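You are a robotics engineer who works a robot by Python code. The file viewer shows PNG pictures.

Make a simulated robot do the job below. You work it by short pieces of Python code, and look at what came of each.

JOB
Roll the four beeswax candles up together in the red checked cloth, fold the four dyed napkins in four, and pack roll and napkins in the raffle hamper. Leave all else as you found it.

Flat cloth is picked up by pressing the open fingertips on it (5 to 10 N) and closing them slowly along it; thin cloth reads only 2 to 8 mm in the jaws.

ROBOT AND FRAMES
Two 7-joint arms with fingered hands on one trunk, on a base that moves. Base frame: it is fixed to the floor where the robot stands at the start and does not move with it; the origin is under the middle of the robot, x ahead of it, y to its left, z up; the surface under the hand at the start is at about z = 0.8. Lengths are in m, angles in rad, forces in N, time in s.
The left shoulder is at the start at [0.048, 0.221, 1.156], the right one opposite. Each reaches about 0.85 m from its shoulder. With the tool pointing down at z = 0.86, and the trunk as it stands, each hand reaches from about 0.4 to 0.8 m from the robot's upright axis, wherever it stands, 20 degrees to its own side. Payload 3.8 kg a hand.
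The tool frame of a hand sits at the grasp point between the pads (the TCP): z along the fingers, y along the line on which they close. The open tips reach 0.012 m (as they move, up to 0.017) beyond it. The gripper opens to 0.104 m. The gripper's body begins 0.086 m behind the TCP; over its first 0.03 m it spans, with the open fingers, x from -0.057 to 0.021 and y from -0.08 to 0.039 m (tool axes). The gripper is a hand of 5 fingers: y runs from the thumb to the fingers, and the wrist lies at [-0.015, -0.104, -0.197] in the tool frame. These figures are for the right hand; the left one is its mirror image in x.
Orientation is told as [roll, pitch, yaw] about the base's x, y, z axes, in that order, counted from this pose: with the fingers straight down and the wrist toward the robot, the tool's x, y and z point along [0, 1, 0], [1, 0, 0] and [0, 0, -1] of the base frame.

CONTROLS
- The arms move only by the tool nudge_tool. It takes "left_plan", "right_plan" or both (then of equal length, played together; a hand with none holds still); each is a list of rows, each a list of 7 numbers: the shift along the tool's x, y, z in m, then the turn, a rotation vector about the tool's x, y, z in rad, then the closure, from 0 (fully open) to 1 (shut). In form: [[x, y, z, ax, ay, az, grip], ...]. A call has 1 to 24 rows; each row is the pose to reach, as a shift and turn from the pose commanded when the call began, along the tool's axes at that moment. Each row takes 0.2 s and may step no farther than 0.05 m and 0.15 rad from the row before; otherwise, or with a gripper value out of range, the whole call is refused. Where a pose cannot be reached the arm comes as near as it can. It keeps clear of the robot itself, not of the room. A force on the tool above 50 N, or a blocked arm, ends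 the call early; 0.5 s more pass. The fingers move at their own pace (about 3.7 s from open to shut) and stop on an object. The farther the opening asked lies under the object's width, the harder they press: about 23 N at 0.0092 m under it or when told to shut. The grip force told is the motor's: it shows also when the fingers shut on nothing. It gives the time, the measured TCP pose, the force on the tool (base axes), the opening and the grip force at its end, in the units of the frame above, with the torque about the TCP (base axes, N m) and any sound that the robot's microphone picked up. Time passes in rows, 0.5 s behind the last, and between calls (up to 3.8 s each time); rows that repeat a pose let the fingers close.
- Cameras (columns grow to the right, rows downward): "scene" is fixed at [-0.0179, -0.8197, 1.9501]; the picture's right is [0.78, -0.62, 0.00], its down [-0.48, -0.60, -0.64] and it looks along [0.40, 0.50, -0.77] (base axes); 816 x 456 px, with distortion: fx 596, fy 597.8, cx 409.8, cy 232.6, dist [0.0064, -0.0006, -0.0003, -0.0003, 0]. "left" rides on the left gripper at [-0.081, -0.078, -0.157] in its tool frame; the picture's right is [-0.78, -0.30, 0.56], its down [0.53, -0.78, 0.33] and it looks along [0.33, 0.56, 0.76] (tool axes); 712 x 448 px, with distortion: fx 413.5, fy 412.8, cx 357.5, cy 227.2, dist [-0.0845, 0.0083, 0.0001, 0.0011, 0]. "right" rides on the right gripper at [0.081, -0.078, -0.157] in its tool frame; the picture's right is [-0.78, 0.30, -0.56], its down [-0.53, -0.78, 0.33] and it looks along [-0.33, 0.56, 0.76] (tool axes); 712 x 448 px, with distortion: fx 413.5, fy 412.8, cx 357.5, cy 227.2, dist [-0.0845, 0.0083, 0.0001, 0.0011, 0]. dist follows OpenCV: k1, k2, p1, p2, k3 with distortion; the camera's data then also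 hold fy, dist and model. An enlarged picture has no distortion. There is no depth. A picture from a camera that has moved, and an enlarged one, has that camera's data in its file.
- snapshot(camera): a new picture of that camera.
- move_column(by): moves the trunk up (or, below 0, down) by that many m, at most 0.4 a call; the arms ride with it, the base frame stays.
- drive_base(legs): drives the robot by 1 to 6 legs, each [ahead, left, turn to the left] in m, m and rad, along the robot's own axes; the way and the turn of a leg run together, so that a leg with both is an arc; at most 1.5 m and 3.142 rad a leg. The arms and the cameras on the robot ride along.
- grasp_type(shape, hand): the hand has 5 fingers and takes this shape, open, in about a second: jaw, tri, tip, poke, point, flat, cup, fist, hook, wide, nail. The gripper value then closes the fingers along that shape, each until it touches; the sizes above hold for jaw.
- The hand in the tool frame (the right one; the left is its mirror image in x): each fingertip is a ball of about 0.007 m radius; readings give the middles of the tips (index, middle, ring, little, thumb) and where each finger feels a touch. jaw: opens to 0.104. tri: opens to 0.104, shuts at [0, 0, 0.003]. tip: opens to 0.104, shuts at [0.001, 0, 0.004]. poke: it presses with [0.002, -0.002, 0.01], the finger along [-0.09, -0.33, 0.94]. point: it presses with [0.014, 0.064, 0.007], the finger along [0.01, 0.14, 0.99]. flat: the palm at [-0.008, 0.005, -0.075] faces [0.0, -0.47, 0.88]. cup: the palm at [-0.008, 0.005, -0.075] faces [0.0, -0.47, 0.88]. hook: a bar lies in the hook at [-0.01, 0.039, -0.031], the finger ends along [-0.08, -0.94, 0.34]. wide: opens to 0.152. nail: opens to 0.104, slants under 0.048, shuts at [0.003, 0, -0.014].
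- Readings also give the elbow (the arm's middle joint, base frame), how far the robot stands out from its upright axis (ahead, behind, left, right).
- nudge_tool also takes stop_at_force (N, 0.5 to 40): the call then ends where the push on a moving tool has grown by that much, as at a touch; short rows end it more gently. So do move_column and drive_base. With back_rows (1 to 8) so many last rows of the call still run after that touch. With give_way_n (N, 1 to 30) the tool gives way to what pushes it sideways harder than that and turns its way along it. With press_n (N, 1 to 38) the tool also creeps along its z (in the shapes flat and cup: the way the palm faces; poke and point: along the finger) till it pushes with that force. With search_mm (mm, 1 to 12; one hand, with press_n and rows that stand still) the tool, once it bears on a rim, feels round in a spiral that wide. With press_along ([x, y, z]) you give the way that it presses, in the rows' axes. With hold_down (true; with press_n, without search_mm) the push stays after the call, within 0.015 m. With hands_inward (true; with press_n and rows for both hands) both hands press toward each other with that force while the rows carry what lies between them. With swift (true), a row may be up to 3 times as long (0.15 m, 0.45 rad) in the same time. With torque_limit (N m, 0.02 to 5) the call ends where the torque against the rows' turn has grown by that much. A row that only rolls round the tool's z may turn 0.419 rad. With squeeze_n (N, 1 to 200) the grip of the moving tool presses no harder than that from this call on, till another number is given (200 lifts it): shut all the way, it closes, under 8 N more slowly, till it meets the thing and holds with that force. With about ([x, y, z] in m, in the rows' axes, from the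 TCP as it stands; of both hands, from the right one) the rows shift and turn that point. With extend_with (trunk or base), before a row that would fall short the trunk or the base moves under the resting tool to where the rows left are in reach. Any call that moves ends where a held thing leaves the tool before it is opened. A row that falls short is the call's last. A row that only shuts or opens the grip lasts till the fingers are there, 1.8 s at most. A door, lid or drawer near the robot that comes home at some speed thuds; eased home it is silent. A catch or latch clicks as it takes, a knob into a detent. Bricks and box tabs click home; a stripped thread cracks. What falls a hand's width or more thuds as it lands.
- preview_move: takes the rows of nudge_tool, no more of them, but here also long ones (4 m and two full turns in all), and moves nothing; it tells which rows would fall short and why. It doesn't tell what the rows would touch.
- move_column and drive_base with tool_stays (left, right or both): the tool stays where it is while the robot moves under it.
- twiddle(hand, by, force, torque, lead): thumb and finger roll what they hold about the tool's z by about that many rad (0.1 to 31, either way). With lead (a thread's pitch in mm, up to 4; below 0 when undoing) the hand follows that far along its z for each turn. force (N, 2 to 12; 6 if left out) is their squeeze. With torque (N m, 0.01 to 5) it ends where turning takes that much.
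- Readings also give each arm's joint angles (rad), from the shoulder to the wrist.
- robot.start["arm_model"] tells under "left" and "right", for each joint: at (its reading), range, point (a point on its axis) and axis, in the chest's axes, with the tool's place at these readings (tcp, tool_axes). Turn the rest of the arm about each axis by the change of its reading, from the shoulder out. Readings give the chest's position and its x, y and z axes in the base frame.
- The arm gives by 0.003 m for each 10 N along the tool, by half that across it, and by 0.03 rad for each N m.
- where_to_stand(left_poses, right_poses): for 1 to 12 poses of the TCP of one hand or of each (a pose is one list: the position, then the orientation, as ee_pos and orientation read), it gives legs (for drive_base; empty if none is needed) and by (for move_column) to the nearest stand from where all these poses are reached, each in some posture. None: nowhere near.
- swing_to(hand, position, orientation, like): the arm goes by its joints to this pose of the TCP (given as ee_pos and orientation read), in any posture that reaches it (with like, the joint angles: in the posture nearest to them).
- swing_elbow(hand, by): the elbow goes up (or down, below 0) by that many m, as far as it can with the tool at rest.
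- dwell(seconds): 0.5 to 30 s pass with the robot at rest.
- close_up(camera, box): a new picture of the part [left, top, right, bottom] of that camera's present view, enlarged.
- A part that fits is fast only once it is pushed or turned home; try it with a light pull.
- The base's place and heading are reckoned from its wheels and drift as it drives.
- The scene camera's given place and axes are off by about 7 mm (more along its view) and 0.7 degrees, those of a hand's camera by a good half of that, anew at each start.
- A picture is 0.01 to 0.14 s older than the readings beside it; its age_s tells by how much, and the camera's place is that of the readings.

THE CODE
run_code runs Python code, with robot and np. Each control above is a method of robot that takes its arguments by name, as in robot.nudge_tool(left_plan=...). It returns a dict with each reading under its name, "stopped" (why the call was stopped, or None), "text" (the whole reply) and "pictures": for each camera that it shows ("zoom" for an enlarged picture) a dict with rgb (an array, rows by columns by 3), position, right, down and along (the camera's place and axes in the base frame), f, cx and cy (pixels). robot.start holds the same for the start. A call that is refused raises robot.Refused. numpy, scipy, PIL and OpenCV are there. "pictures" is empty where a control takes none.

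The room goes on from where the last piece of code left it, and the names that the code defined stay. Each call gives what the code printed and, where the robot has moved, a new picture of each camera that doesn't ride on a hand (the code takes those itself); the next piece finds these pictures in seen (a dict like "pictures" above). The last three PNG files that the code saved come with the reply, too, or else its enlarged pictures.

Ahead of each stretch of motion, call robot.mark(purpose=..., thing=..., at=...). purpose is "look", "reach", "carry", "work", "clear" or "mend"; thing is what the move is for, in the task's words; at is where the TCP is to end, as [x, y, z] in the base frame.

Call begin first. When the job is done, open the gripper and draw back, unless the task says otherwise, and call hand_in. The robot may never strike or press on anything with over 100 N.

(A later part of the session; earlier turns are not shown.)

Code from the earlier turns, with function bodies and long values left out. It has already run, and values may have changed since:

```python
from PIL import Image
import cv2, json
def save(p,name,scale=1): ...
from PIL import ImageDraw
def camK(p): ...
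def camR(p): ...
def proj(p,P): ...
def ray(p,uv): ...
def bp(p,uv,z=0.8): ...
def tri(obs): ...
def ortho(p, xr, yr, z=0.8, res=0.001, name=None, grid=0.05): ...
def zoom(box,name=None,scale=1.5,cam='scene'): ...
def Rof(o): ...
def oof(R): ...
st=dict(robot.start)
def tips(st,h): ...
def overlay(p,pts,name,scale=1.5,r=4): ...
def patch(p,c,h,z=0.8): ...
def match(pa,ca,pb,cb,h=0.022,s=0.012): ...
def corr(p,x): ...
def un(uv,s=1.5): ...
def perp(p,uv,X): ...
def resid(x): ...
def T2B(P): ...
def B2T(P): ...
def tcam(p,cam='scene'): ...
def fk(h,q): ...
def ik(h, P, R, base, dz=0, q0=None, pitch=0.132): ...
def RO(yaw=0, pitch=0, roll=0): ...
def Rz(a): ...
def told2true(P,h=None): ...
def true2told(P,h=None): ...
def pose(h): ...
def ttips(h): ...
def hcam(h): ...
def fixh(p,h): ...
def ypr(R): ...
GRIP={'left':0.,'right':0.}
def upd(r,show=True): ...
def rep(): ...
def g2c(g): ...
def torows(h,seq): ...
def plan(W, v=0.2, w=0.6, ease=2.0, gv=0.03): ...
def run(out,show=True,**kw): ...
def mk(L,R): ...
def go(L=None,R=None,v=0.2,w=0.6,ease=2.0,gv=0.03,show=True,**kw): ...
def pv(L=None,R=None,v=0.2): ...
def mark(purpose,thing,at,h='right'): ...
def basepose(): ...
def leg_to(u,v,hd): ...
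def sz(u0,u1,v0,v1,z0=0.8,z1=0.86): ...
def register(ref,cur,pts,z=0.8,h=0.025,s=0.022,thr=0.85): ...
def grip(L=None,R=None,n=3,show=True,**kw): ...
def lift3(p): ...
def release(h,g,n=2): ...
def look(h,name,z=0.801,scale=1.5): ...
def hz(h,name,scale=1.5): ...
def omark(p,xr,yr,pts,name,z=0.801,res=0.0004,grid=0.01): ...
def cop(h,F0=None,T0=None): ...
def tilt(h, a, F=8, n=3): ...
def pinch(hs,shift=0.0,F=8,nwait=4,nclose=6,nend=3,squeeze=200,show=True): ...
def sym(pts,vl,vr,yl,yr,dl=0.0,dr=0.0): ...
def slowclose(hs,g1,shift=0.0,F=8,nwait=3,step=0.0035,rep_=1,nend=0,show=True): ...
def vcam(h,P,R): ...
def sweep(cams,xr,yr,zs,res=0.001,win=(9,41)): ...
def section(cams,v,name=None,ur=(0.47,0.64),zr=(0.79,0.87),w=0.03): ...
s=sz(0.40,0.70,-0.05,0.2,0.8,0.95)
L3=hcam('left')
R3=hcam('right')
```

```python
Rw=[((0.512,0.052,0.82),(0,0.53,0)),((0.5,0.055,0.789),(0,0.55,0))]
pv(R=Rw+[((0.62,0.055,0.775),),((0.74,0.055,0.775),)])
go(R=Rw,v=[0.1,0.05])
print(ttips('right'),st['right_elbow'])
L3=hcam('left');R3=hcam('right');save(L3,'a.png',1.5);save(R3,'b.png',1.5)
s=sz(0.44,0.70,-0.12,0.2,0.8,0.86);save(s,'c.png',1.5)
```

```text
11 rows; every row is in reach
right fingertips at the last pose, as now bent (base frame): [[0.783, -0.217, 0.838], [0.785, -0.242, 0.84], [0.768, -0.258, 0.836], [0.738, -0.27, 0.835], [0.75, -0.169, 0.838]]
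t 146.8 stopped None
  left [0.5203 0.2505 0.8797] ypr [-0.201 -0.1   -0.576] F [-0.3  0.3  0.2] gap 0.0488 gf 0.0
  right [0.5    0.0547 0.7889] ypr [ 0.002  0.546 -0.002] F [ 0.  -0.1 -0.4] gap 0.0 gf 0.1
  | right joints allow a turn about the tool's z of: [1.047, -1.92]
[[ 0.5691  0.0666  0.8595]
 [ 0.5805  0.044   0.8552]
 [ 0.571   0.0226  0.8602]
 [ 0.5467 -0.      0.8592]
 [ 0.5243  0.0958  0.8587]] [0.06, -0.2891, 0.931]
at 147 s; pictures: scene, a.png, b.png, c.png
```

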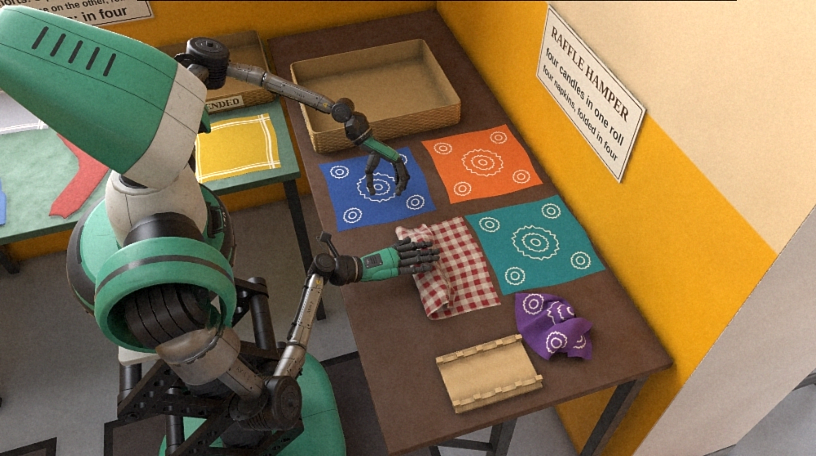

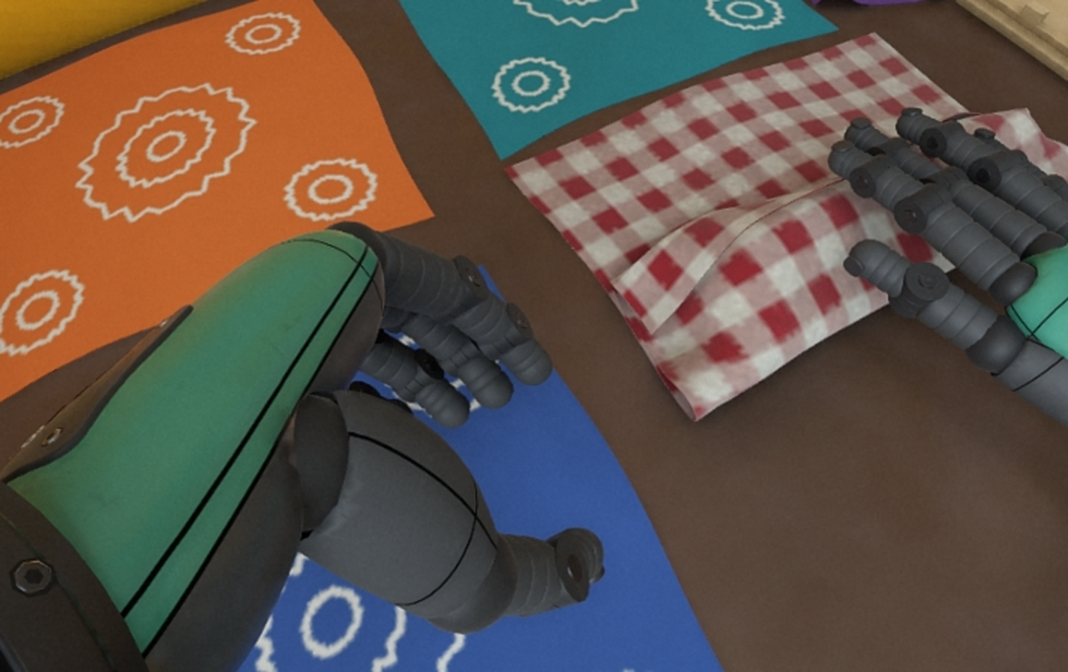

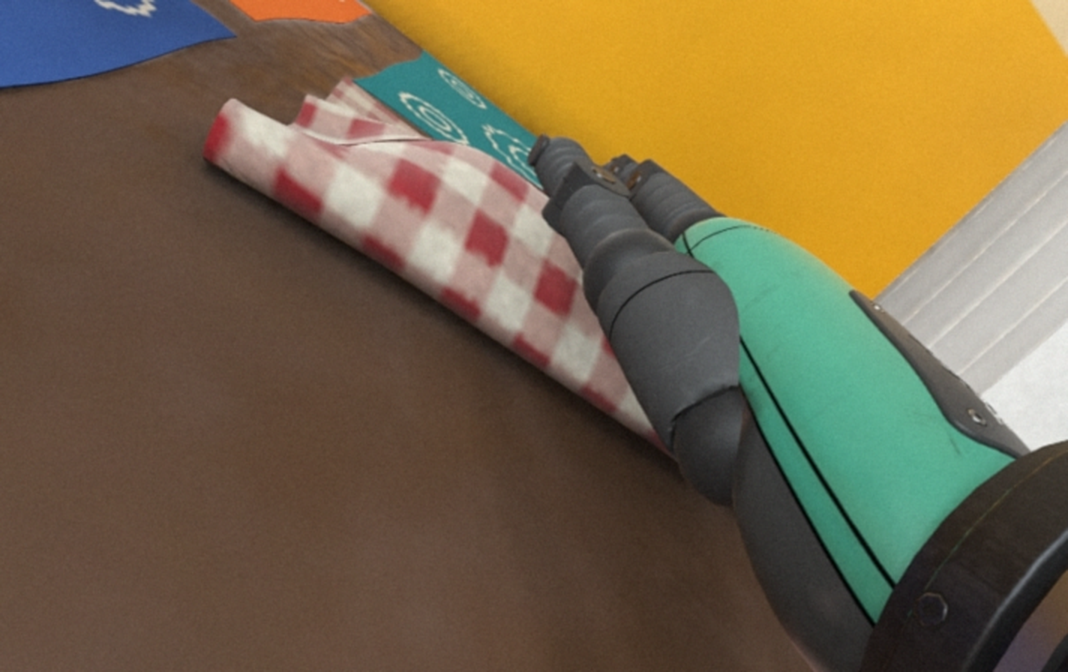

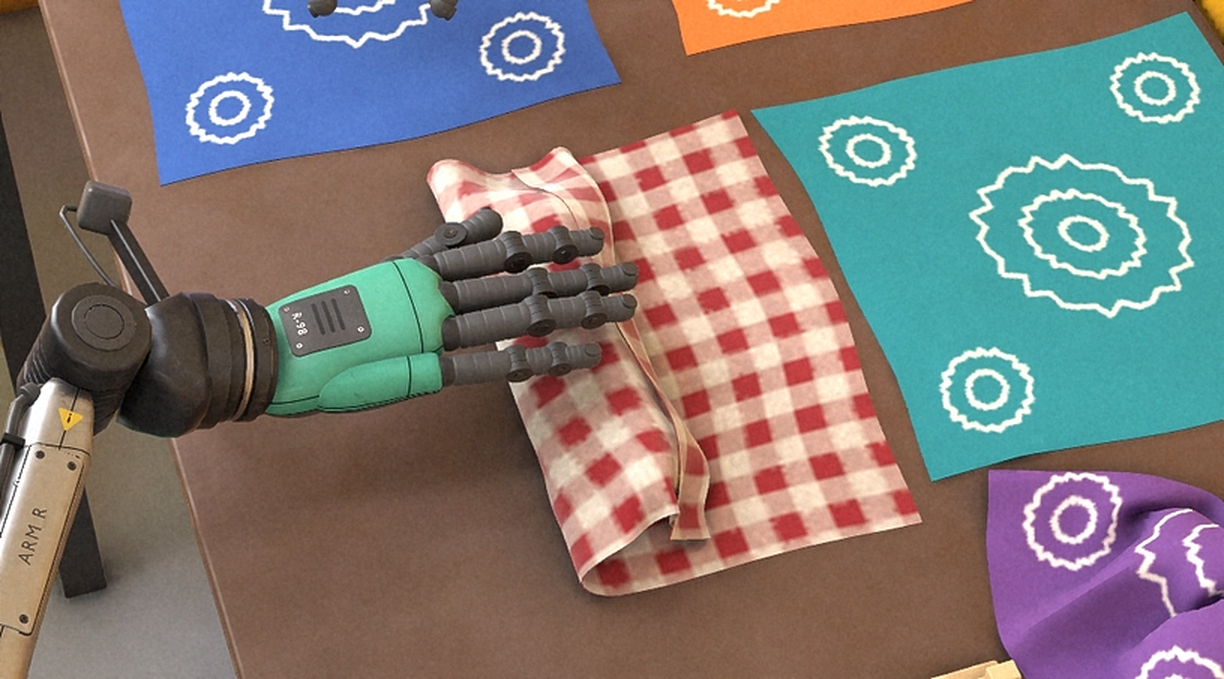

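```python
mark('work','candles in the red checked cloth',(0.74,0.055,0.78))
def stroke(h,d,n,F,nwait=0,**kw):
    R=pose(h)[1];dl=R.T@np.array(d,float)
    rows=[[0,0,0,0,0,0,GRIP[h]]]*nwait+[[*map(float,dl*k/n),0,0,0,GRIP[h]] for k in range(1,n+1)]
    return upd(robot.nudge_tool(**{h+'_plan':rows},press_n=F,press_along=list(map(float,R.T@np.array([0,0,-1.]))),**kw))
stroke('right',(0.05,0,0),12,2,nwait=3)
def views(u0=0.46,u1=0.74,v0=-0.12,v1=0.2,z1=0.86):
    global L3,R3,s
    L3=hcam('left');R3=hcam('right');save(L3,'a.png',1.5);save(R3,'b.png',1.5)
    s=sz(u0,u1,v0,v1,0.8,z1);save(s,'c.png',1.5)
views();print(ttips('right'))
```

```text
t 150.3 stopped None
  left [0.5201 0.2505 0.8798] ypr [-0.201 -0.1   -0.576] F [-0.2  0.3  0.2] gap 0.0488 gf 0.2
  right [0.5492 0.0549 0.7754] ypr [0.002 0.548 0.   ] F [-0.9 -0.   1.5] gap 0.0 gf 0.0
  | right joints allow a turn about the tool's z of: [0.873, -1.745]
[[0.6181 0.0668 0.8462]
 [0.6295 0.0442 0.8419]
 [0.62   0.0228 0.8468]
 [0.5951 0.0002 0.846 ]
 [0.5722 0.0955 0.8455]]
at 150 s; pictures: scene, a.png, b.png, c.png
```

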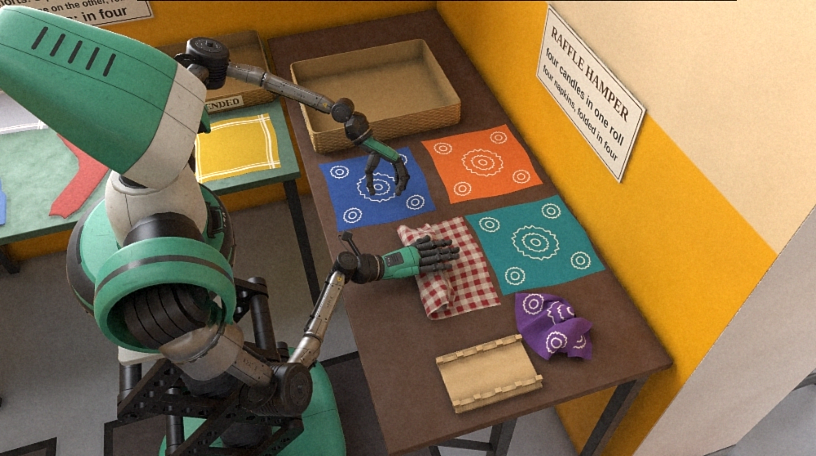

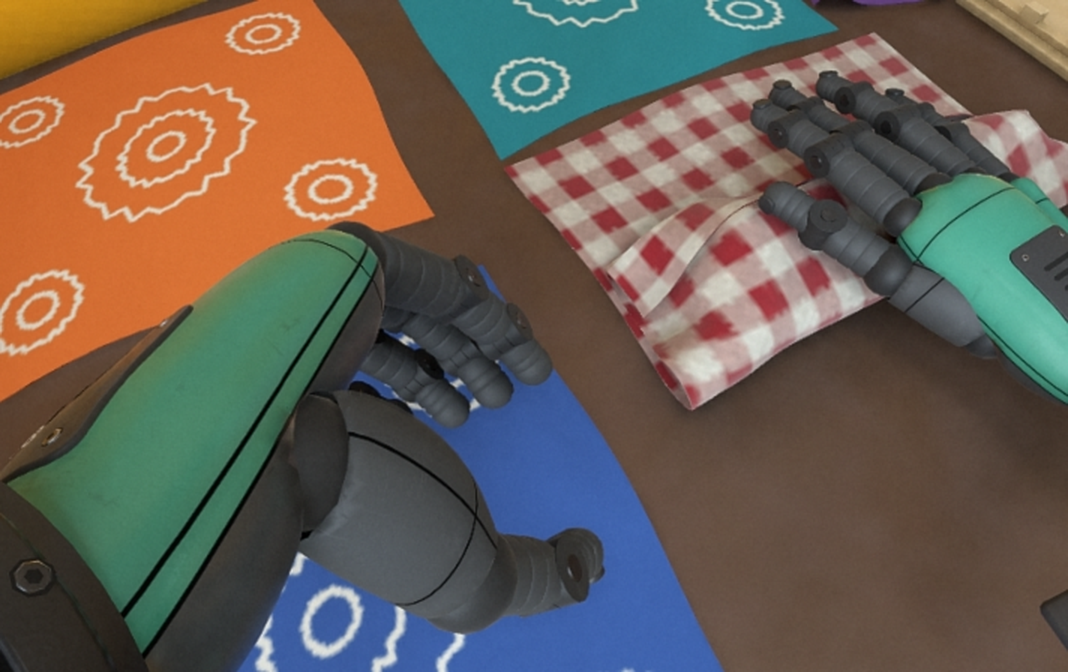

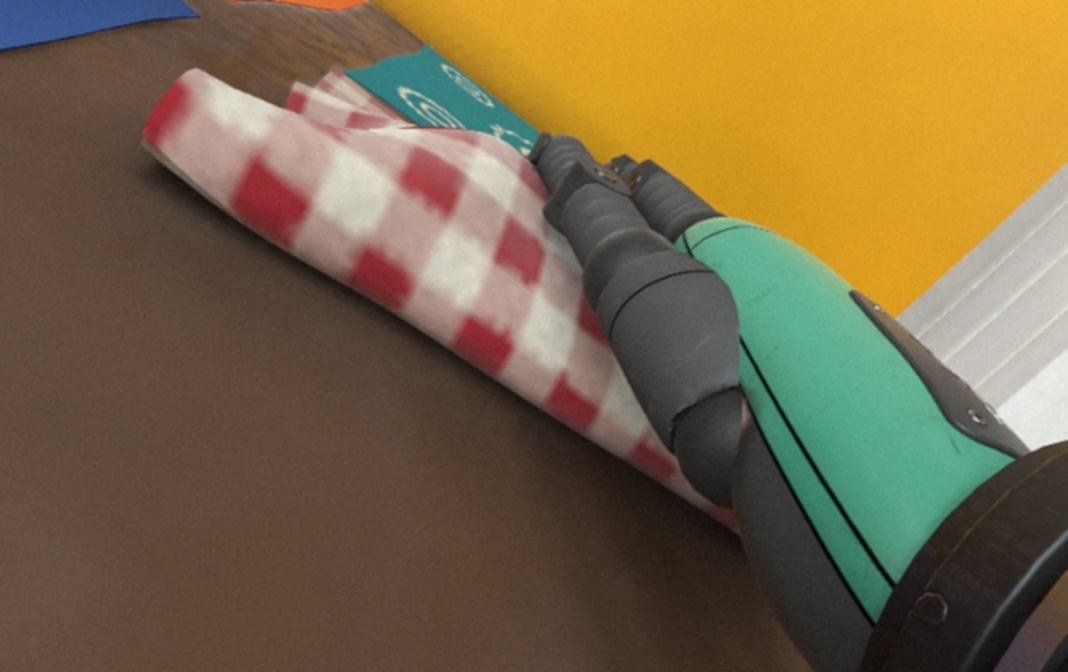

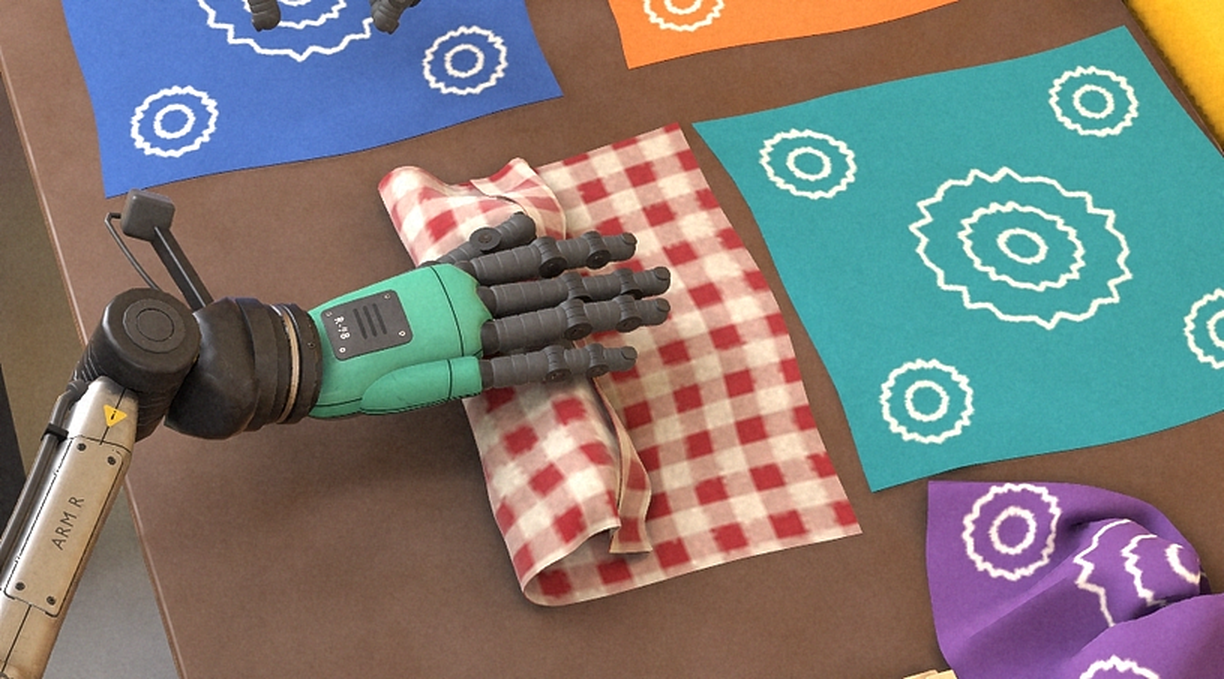

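```python
stroke('right',(0.05,0,0),12,3,nwait=1)
views();print(ttips('right'))
```

```text
t 153.4 stopped None
  left [0.5201 0.2504 0.8799] ypr [-0.201 -0.1   -0.576] F [-0.3  0.3  0.2] gap 0.0488 gf 0.0
  right [0.5995 0.0543 0.7753] ypr [0.002 0.551 0.002] F [-1.3 -0.1  2.6] gap 0.0 gf 0.1
  | right joints allow a turn about the tool's z of: [0.698, -1.745]
[[ 0.6681  0.066   0.8463]
 [ 0.6796  0.0435  0.842 ]
 [ 0.6701  0.0221  0.8469]
 [ 0.6452 -0.0005  0.846 ]
 [ 0.6235  0.0942  0.8457]]
at 153 s; pictures: scene, a.png, b.png, c.png
```

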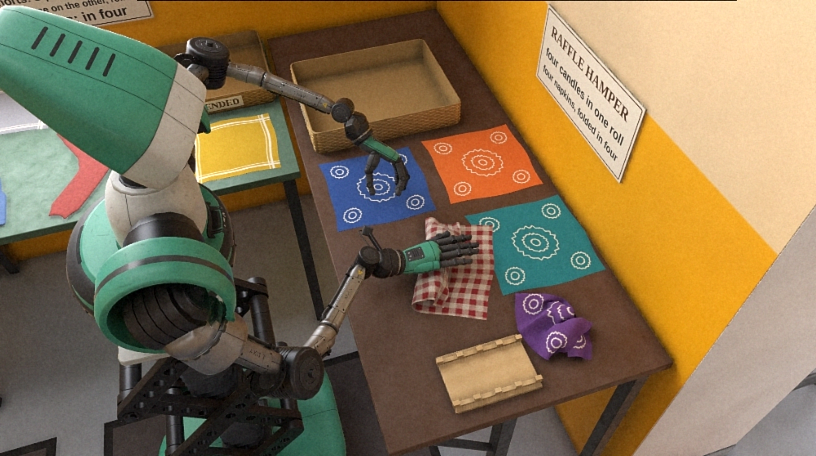

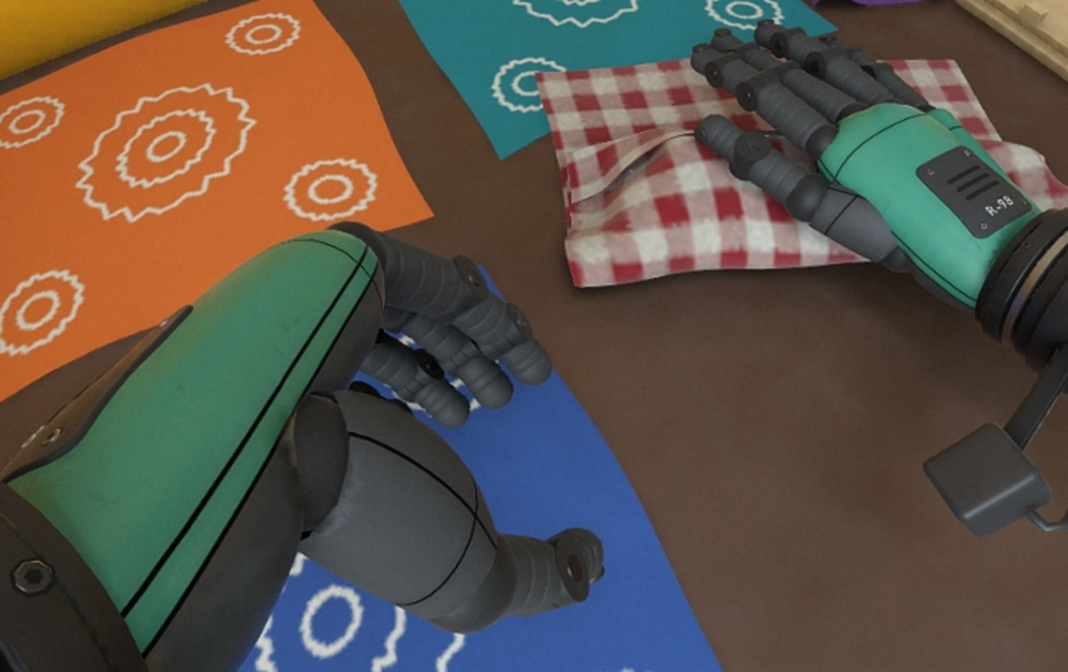

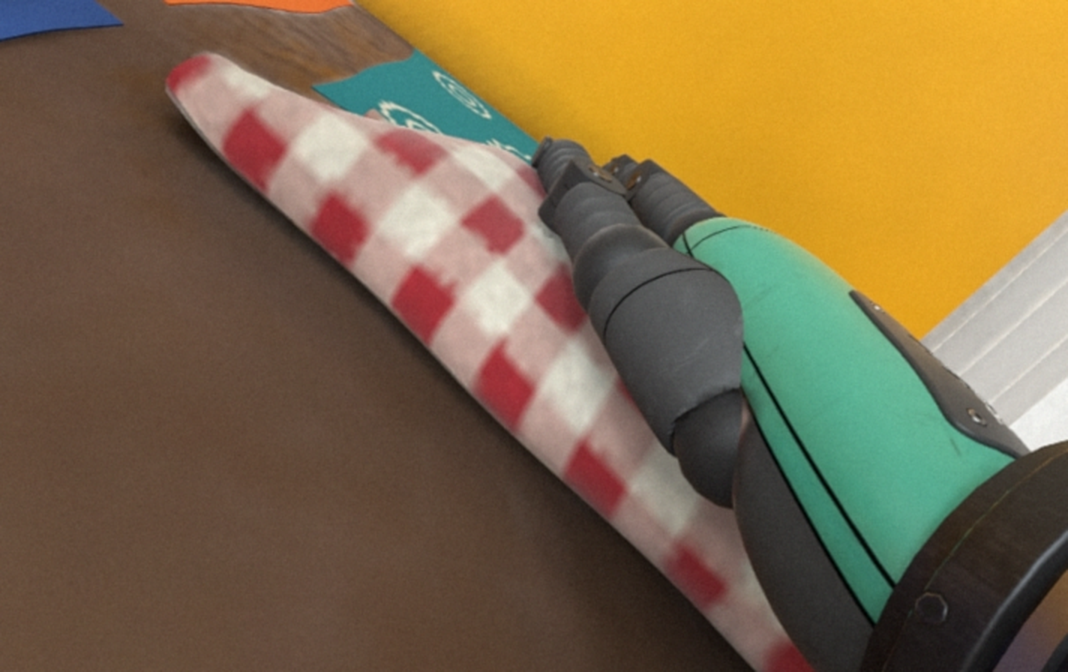

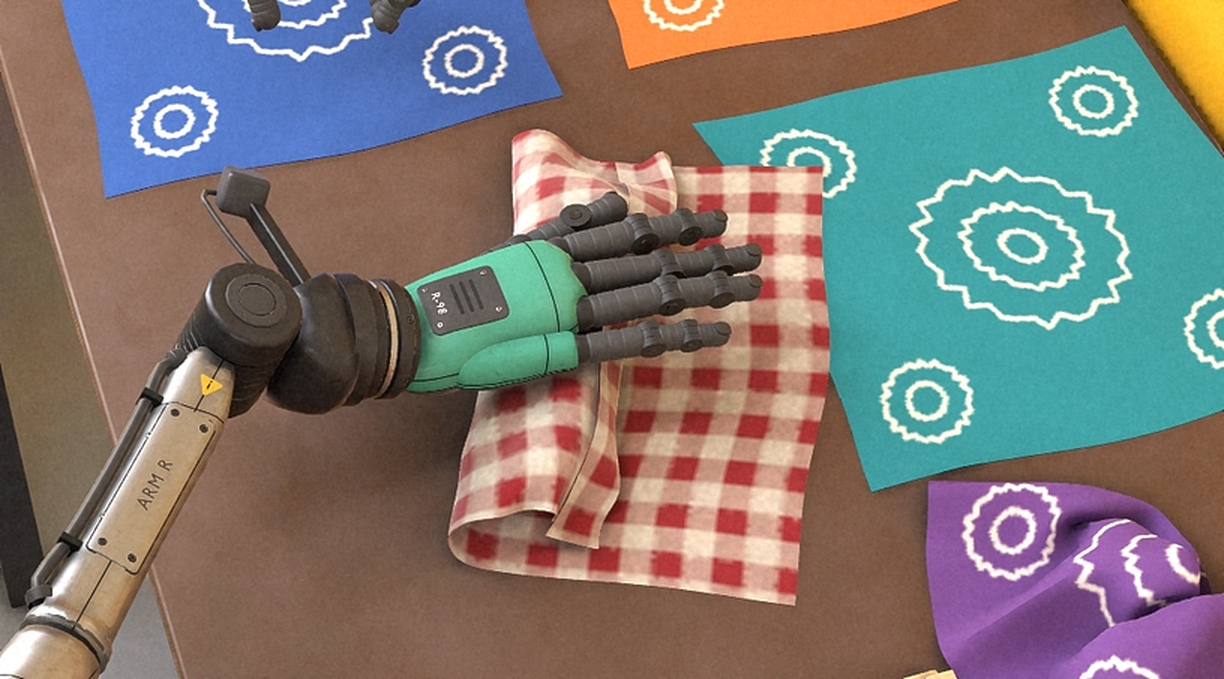

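```python
mark('mend','candles in the red checked cloth',(0.545,0.055,0.775))
stroke('right',(-0.055,0,0),10,3,nwait=0)
views();print(ttips('right'))
```

```text
t 155.9 stopped None
  left [0.5203 0.2505 0.8797] ypr [-0.201 -0.1   -0.576] F [-0.3  0.3  0.1] gap 0.0488 gf 0.0
  right [0.5452 0.0548 0.7665] ypr [-0.     0.548  0.002] F [ 0.1  0.1 -0.2] gap 0.0 gf 0.1
  | right joints allow a turn about the tool's z of: [0.873, -1.92]
[[ 0.6141  0.0664  0.8373]
 [ 0.6253  0.0443  0.828 ]
 [ 0.616   0.0224  0.8379]
 [ 0.5911 -0.0001  0.837 ]
 [ 0.5686  0.0949  0.8357]]
at 156 s; pictures: scene, a.png, b.png, c.png
```

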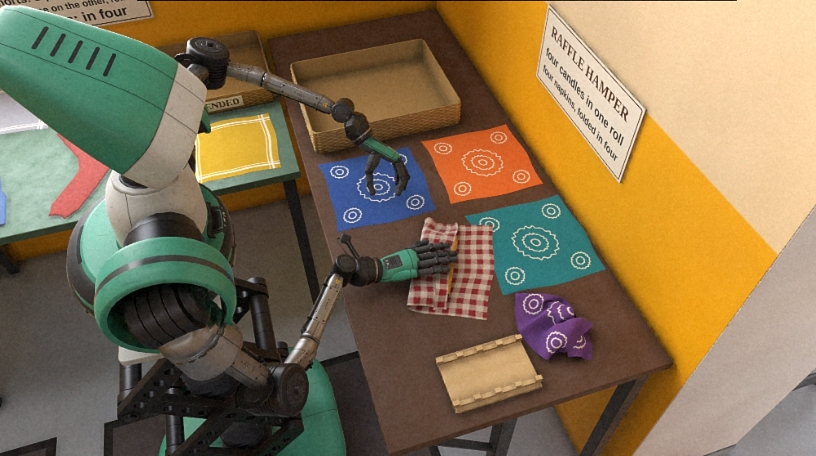

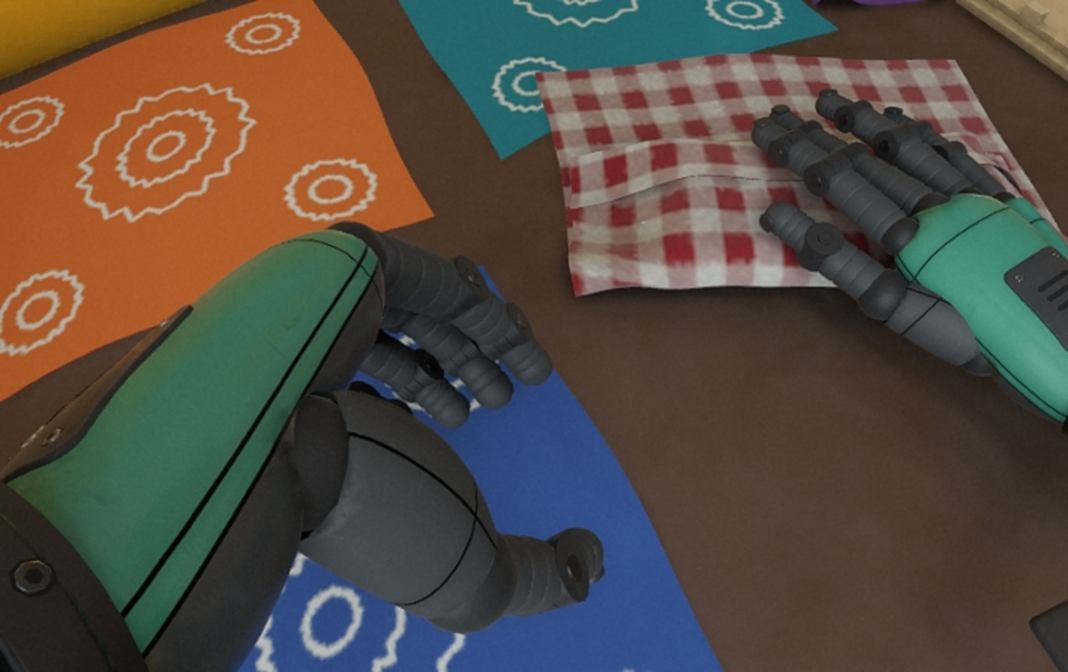

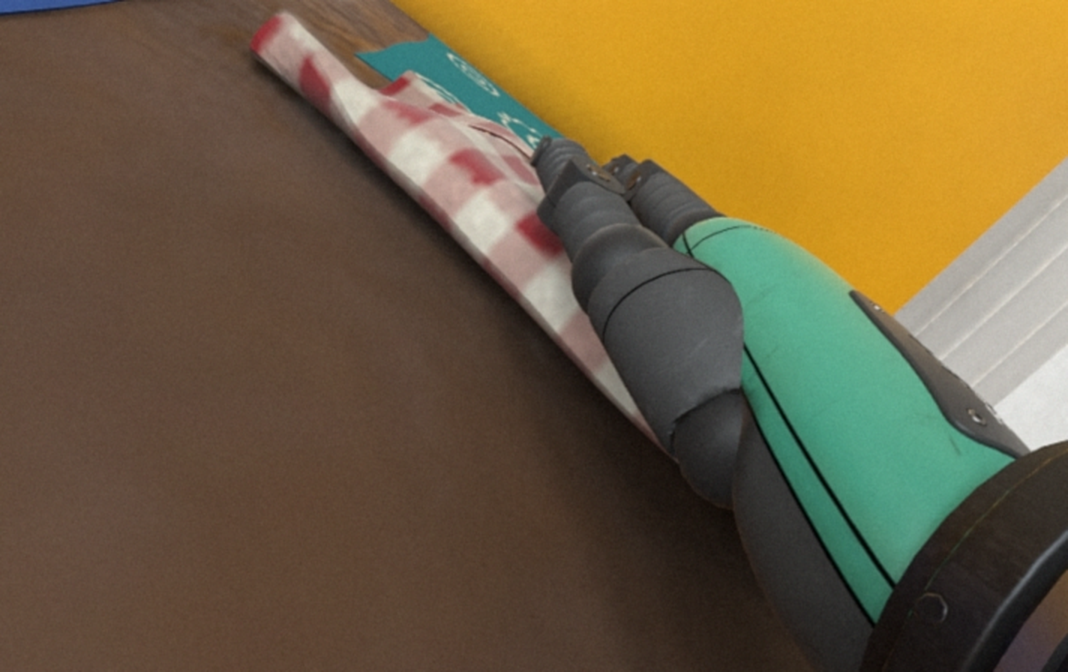

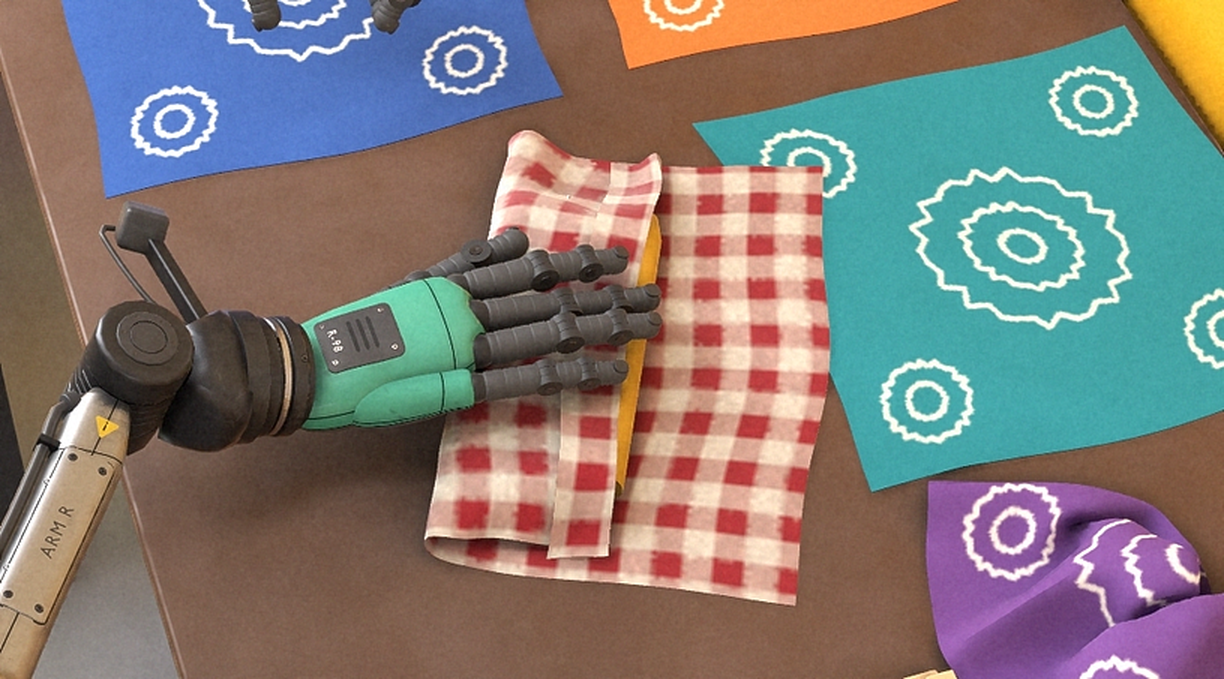

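```python
mark('mend','candles in the red checked cloth',(0.56,0.03,0.89))
go(R=[((0.545,0.052,0.82),(0,0.5,0)),((0.555,0.035,0.895),(-0.3,0.15,0))],v=[0.1,0.15],show=False)
upd(robot.grasp_type(shape='jaw',hand='right'));GRIP['right']=0.
views(0.46,0.76,-0.16,0.2)
ortho(s,(0.44,0.80),(-0.18,0.22),z=0.812,res=0.0004,name='d.png',grid=0.02)
```

```text
t 159.1 stopped None
  left [0.5203 0.2505 0.8797] ypr [-0.201 -0.1   -0.576] F [-0.3  0.3  0.2] gap 0.0488 gf 0.1
  right [0.5549 0.0355 0.8951] ypr [-0.302  0.152  0.002] F [-0.1  0.1 -0.4] gap 0.0975 gf 0.0
at 160 s; pictures: scene, b.png, c.png, d.png
```

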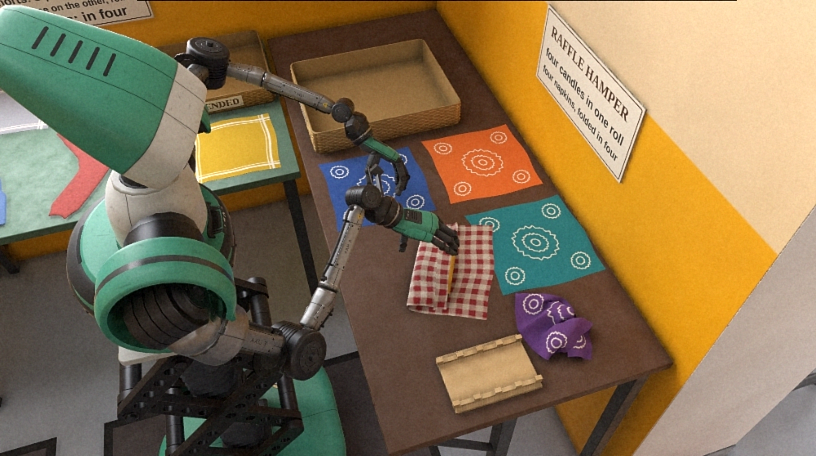

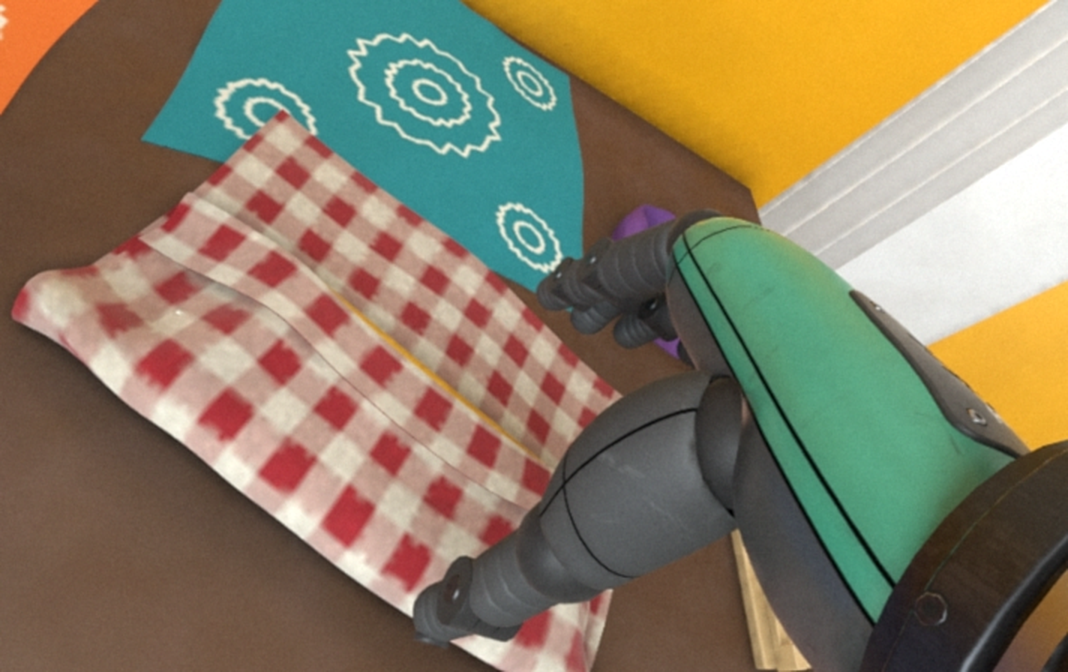

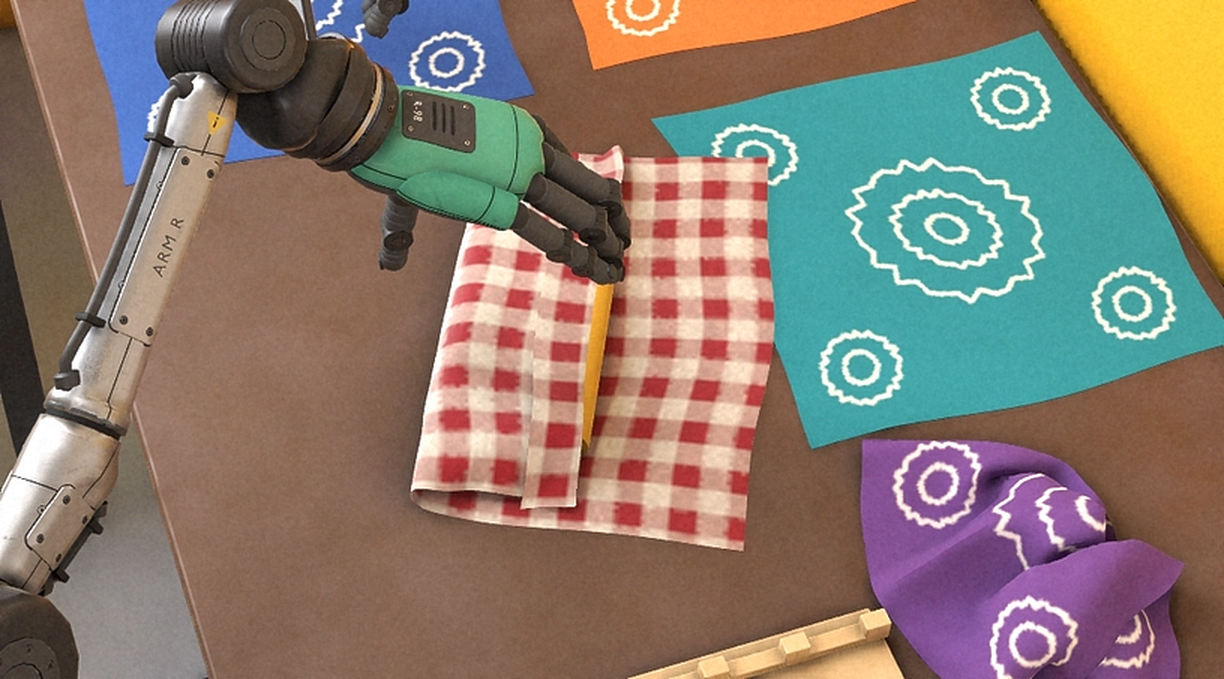

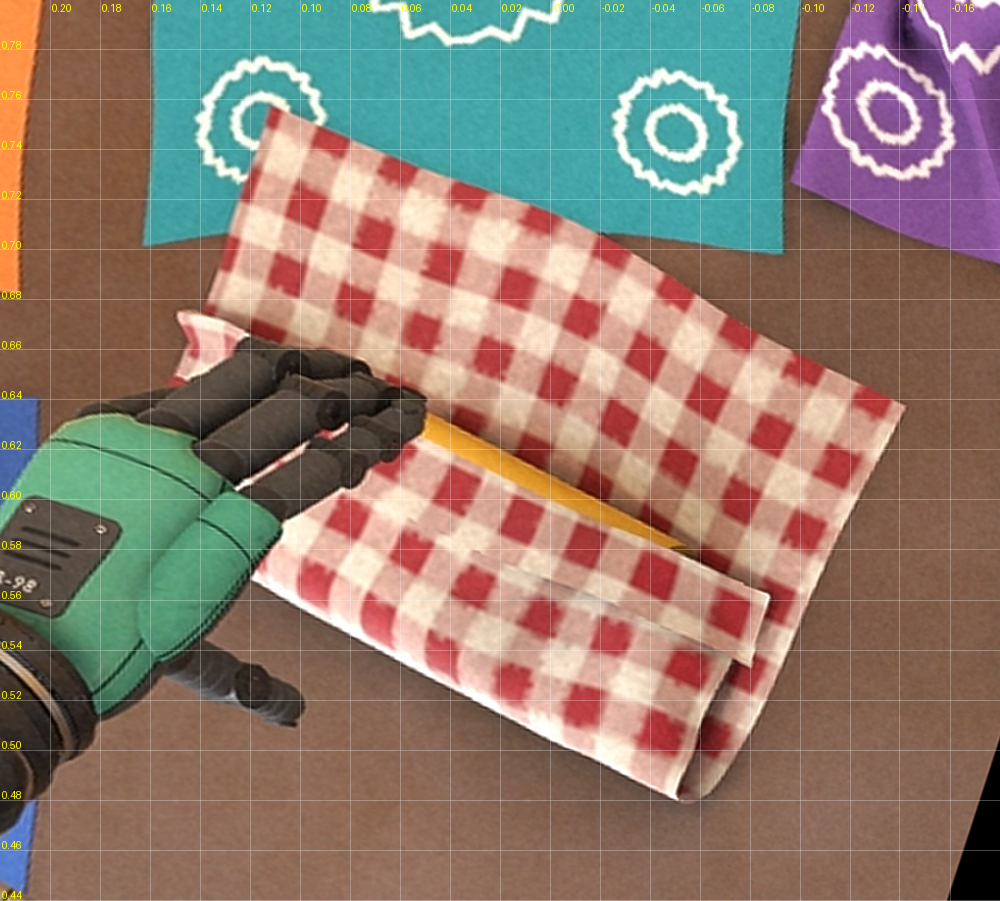

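```python
mark('mend','candles in the red checked cloth',(0.576,0.05,0.816))
go(R=[((0.572,0.047,0.855),(-0.44,0.02,0),0.104),((0.576,0.05,0.838),(-0.45,0,0),0.104)],v=0.1,show=False)
R3=hcam('right');omark(R3,(0.46,0.72),(-0.1,0.2),ttips('right'),'a.png',z=0.812,res=0.0004,grid=0.02)
s=sz(0.48,0.70,-0.1,0.18,0.8,0.86);t=ttips('right');t[:,2]=0.812;overlay(s,list(t),'c.png');rep()
```

```text
t 161.7 stopped None
  left [0.5203 0.2505 0.8797] ypr [-0.201 -0.101 -0.576] F [-0.5  0.4  0.3] gap 0.0488 gf 0.2
  right [0.5757 0.0497 0.8376] ypr [-0.45  -0.002 -0.004] F [-0.3  0.3 -0.1] gap 0.097 gf 0.2
  | right joints allow a turn about the tool's z of: [0.698, -2.443]
at 162 s; pictures: scene, a.png, c.png
```

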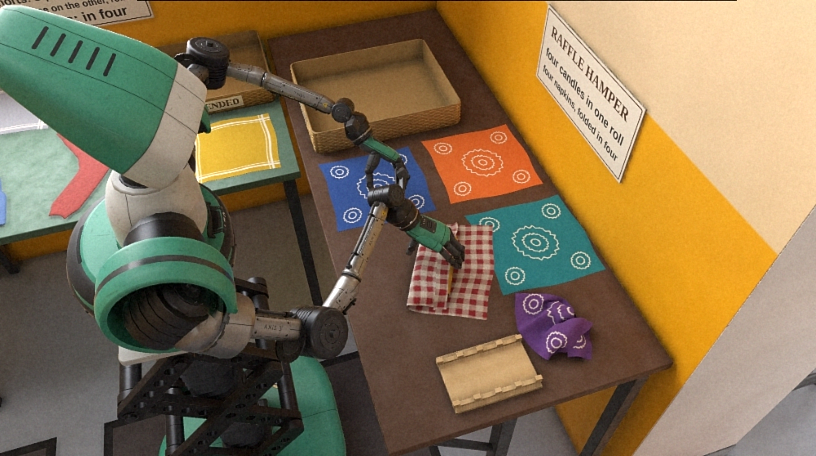

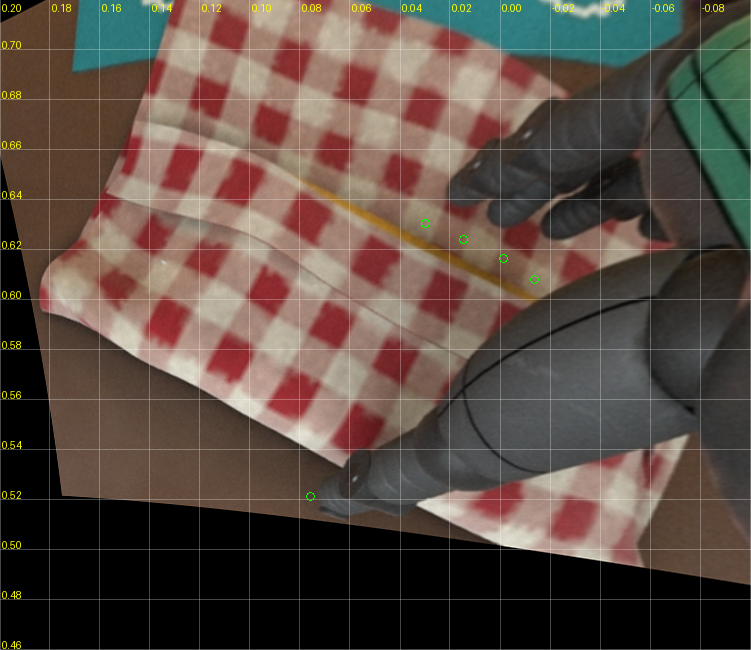

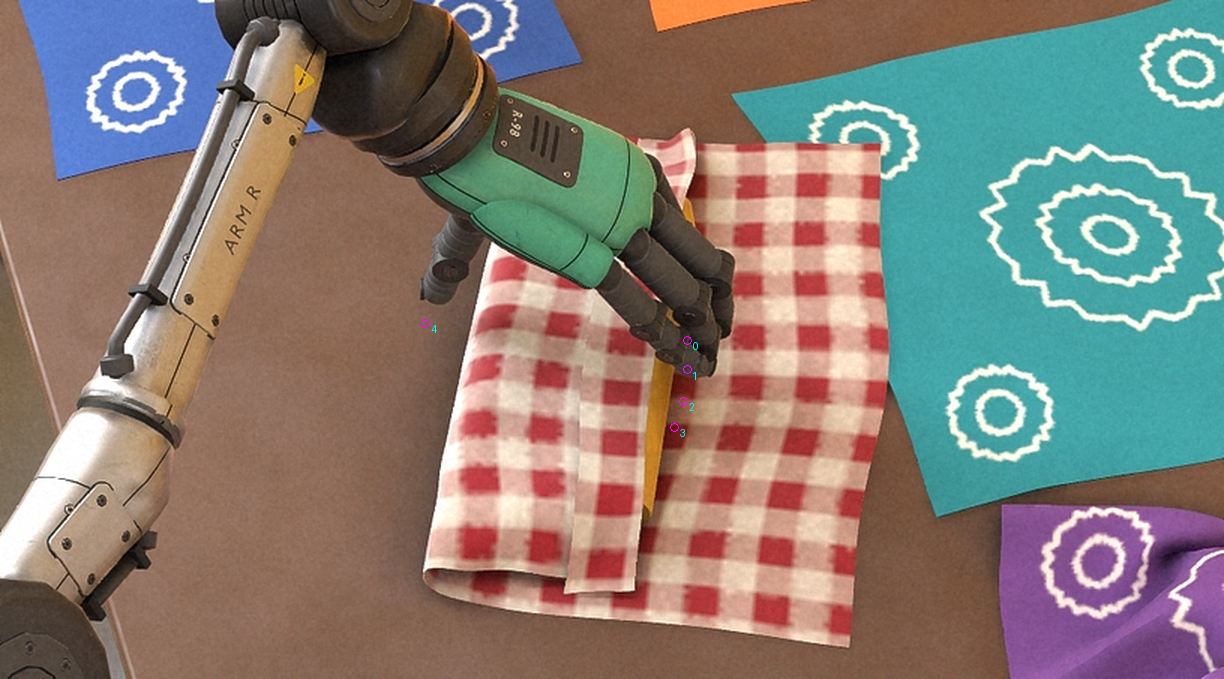

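```python
r=go(R=[((0.579,0.0485,0.8155),(-0.46,0,0),0.104)],v=0.04)
if abs(st['right_ft_force'][2])<3:
    grip(R=0.074,n=1,squeeze_n=9)
    print(st['right_fingertips'])
    if st['right_gripper_force']>5:
        go(R=[((0.565,0.047,0.8155),(-0.22,0,0)),((0.548,0.046,0.8155),(0.0,0,0))],v=0.05,w=0.35)
views(0.42,0.76,-0.16,0.2)
```

```text
t 165.3 stopped None
  left [0.5203 0.2506 0.8797] ypr [-0.199 -0.1   -0.576] F [-0.6  0.3  0.2] gap 0.0488 gf 0.0
  right [0.5785 0.0482 0.8157] ypr [-0.457 -0.002 -0.005] F [-0.1  0.2 -0.1] gap 0.097 gf 0.0
  | right joints allow a turn about the tool's z of: [0.698, -2.443]
t 170.5 stopped None
  left [0.5203 0.2505 0.8797] ypr [-0.201 -0.099 -0.576] F [-0.6  0.3  0.3] gap 0.0488 gf 0.0
  right [0.5786 0.048  0.8159] ypr [-0.457 -0.004 -0.003] F [-0.2  0.2  0.1] gap 0.081 gf 8.6
  | left_mean force: [-0.34, 0.51, 0.29] | right_mean force: [0.01, 0.1, 0.02] | right_touch: [[0.0068, 0.0434, 0.0034], [-0.0111, 0.0424, 0.0045], [-0.0281, 0.0423, 0.0014], -, [-0.0004, -0.0421, 0.0026]] | right joints allow a turn about the tool's z of: [0.698, -2.443]
[[0.0066, 0.048, 0.0041], [-0.0115, 0.0475, 0.0041], [-0.0278, 0.0471, 0.0004], [-0.0432, 0.0422, -0.0131], [0.001, -0.0496, 0.0039]]
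t 172.5 stopped None
  left [0.5204 0.2504 0.8796] ypr [-0.201 -0.101 -0.576] F [-0.6  0.4  0.4] gap 0.0488 gf 0.2
  right [0.5483 0.0468 0.8158] ypr [-0.005  0.004  0.002] F [ 0.7 -0.1 -0.1] gap 0.0808 gf 9.0
  | right_touch: [[0.0074, 0.0435, 0.0033], [-0.0111, 0.0422, 0.0035], [-0.0283, 0.0418, 0.0025], -, [0.0, -0.0423, 0.0023]] | right joints allow a turn about the tool's z of: [1.222, -2.269]
at 174 s; pictures: scene, a.png, b.png, c.png
```

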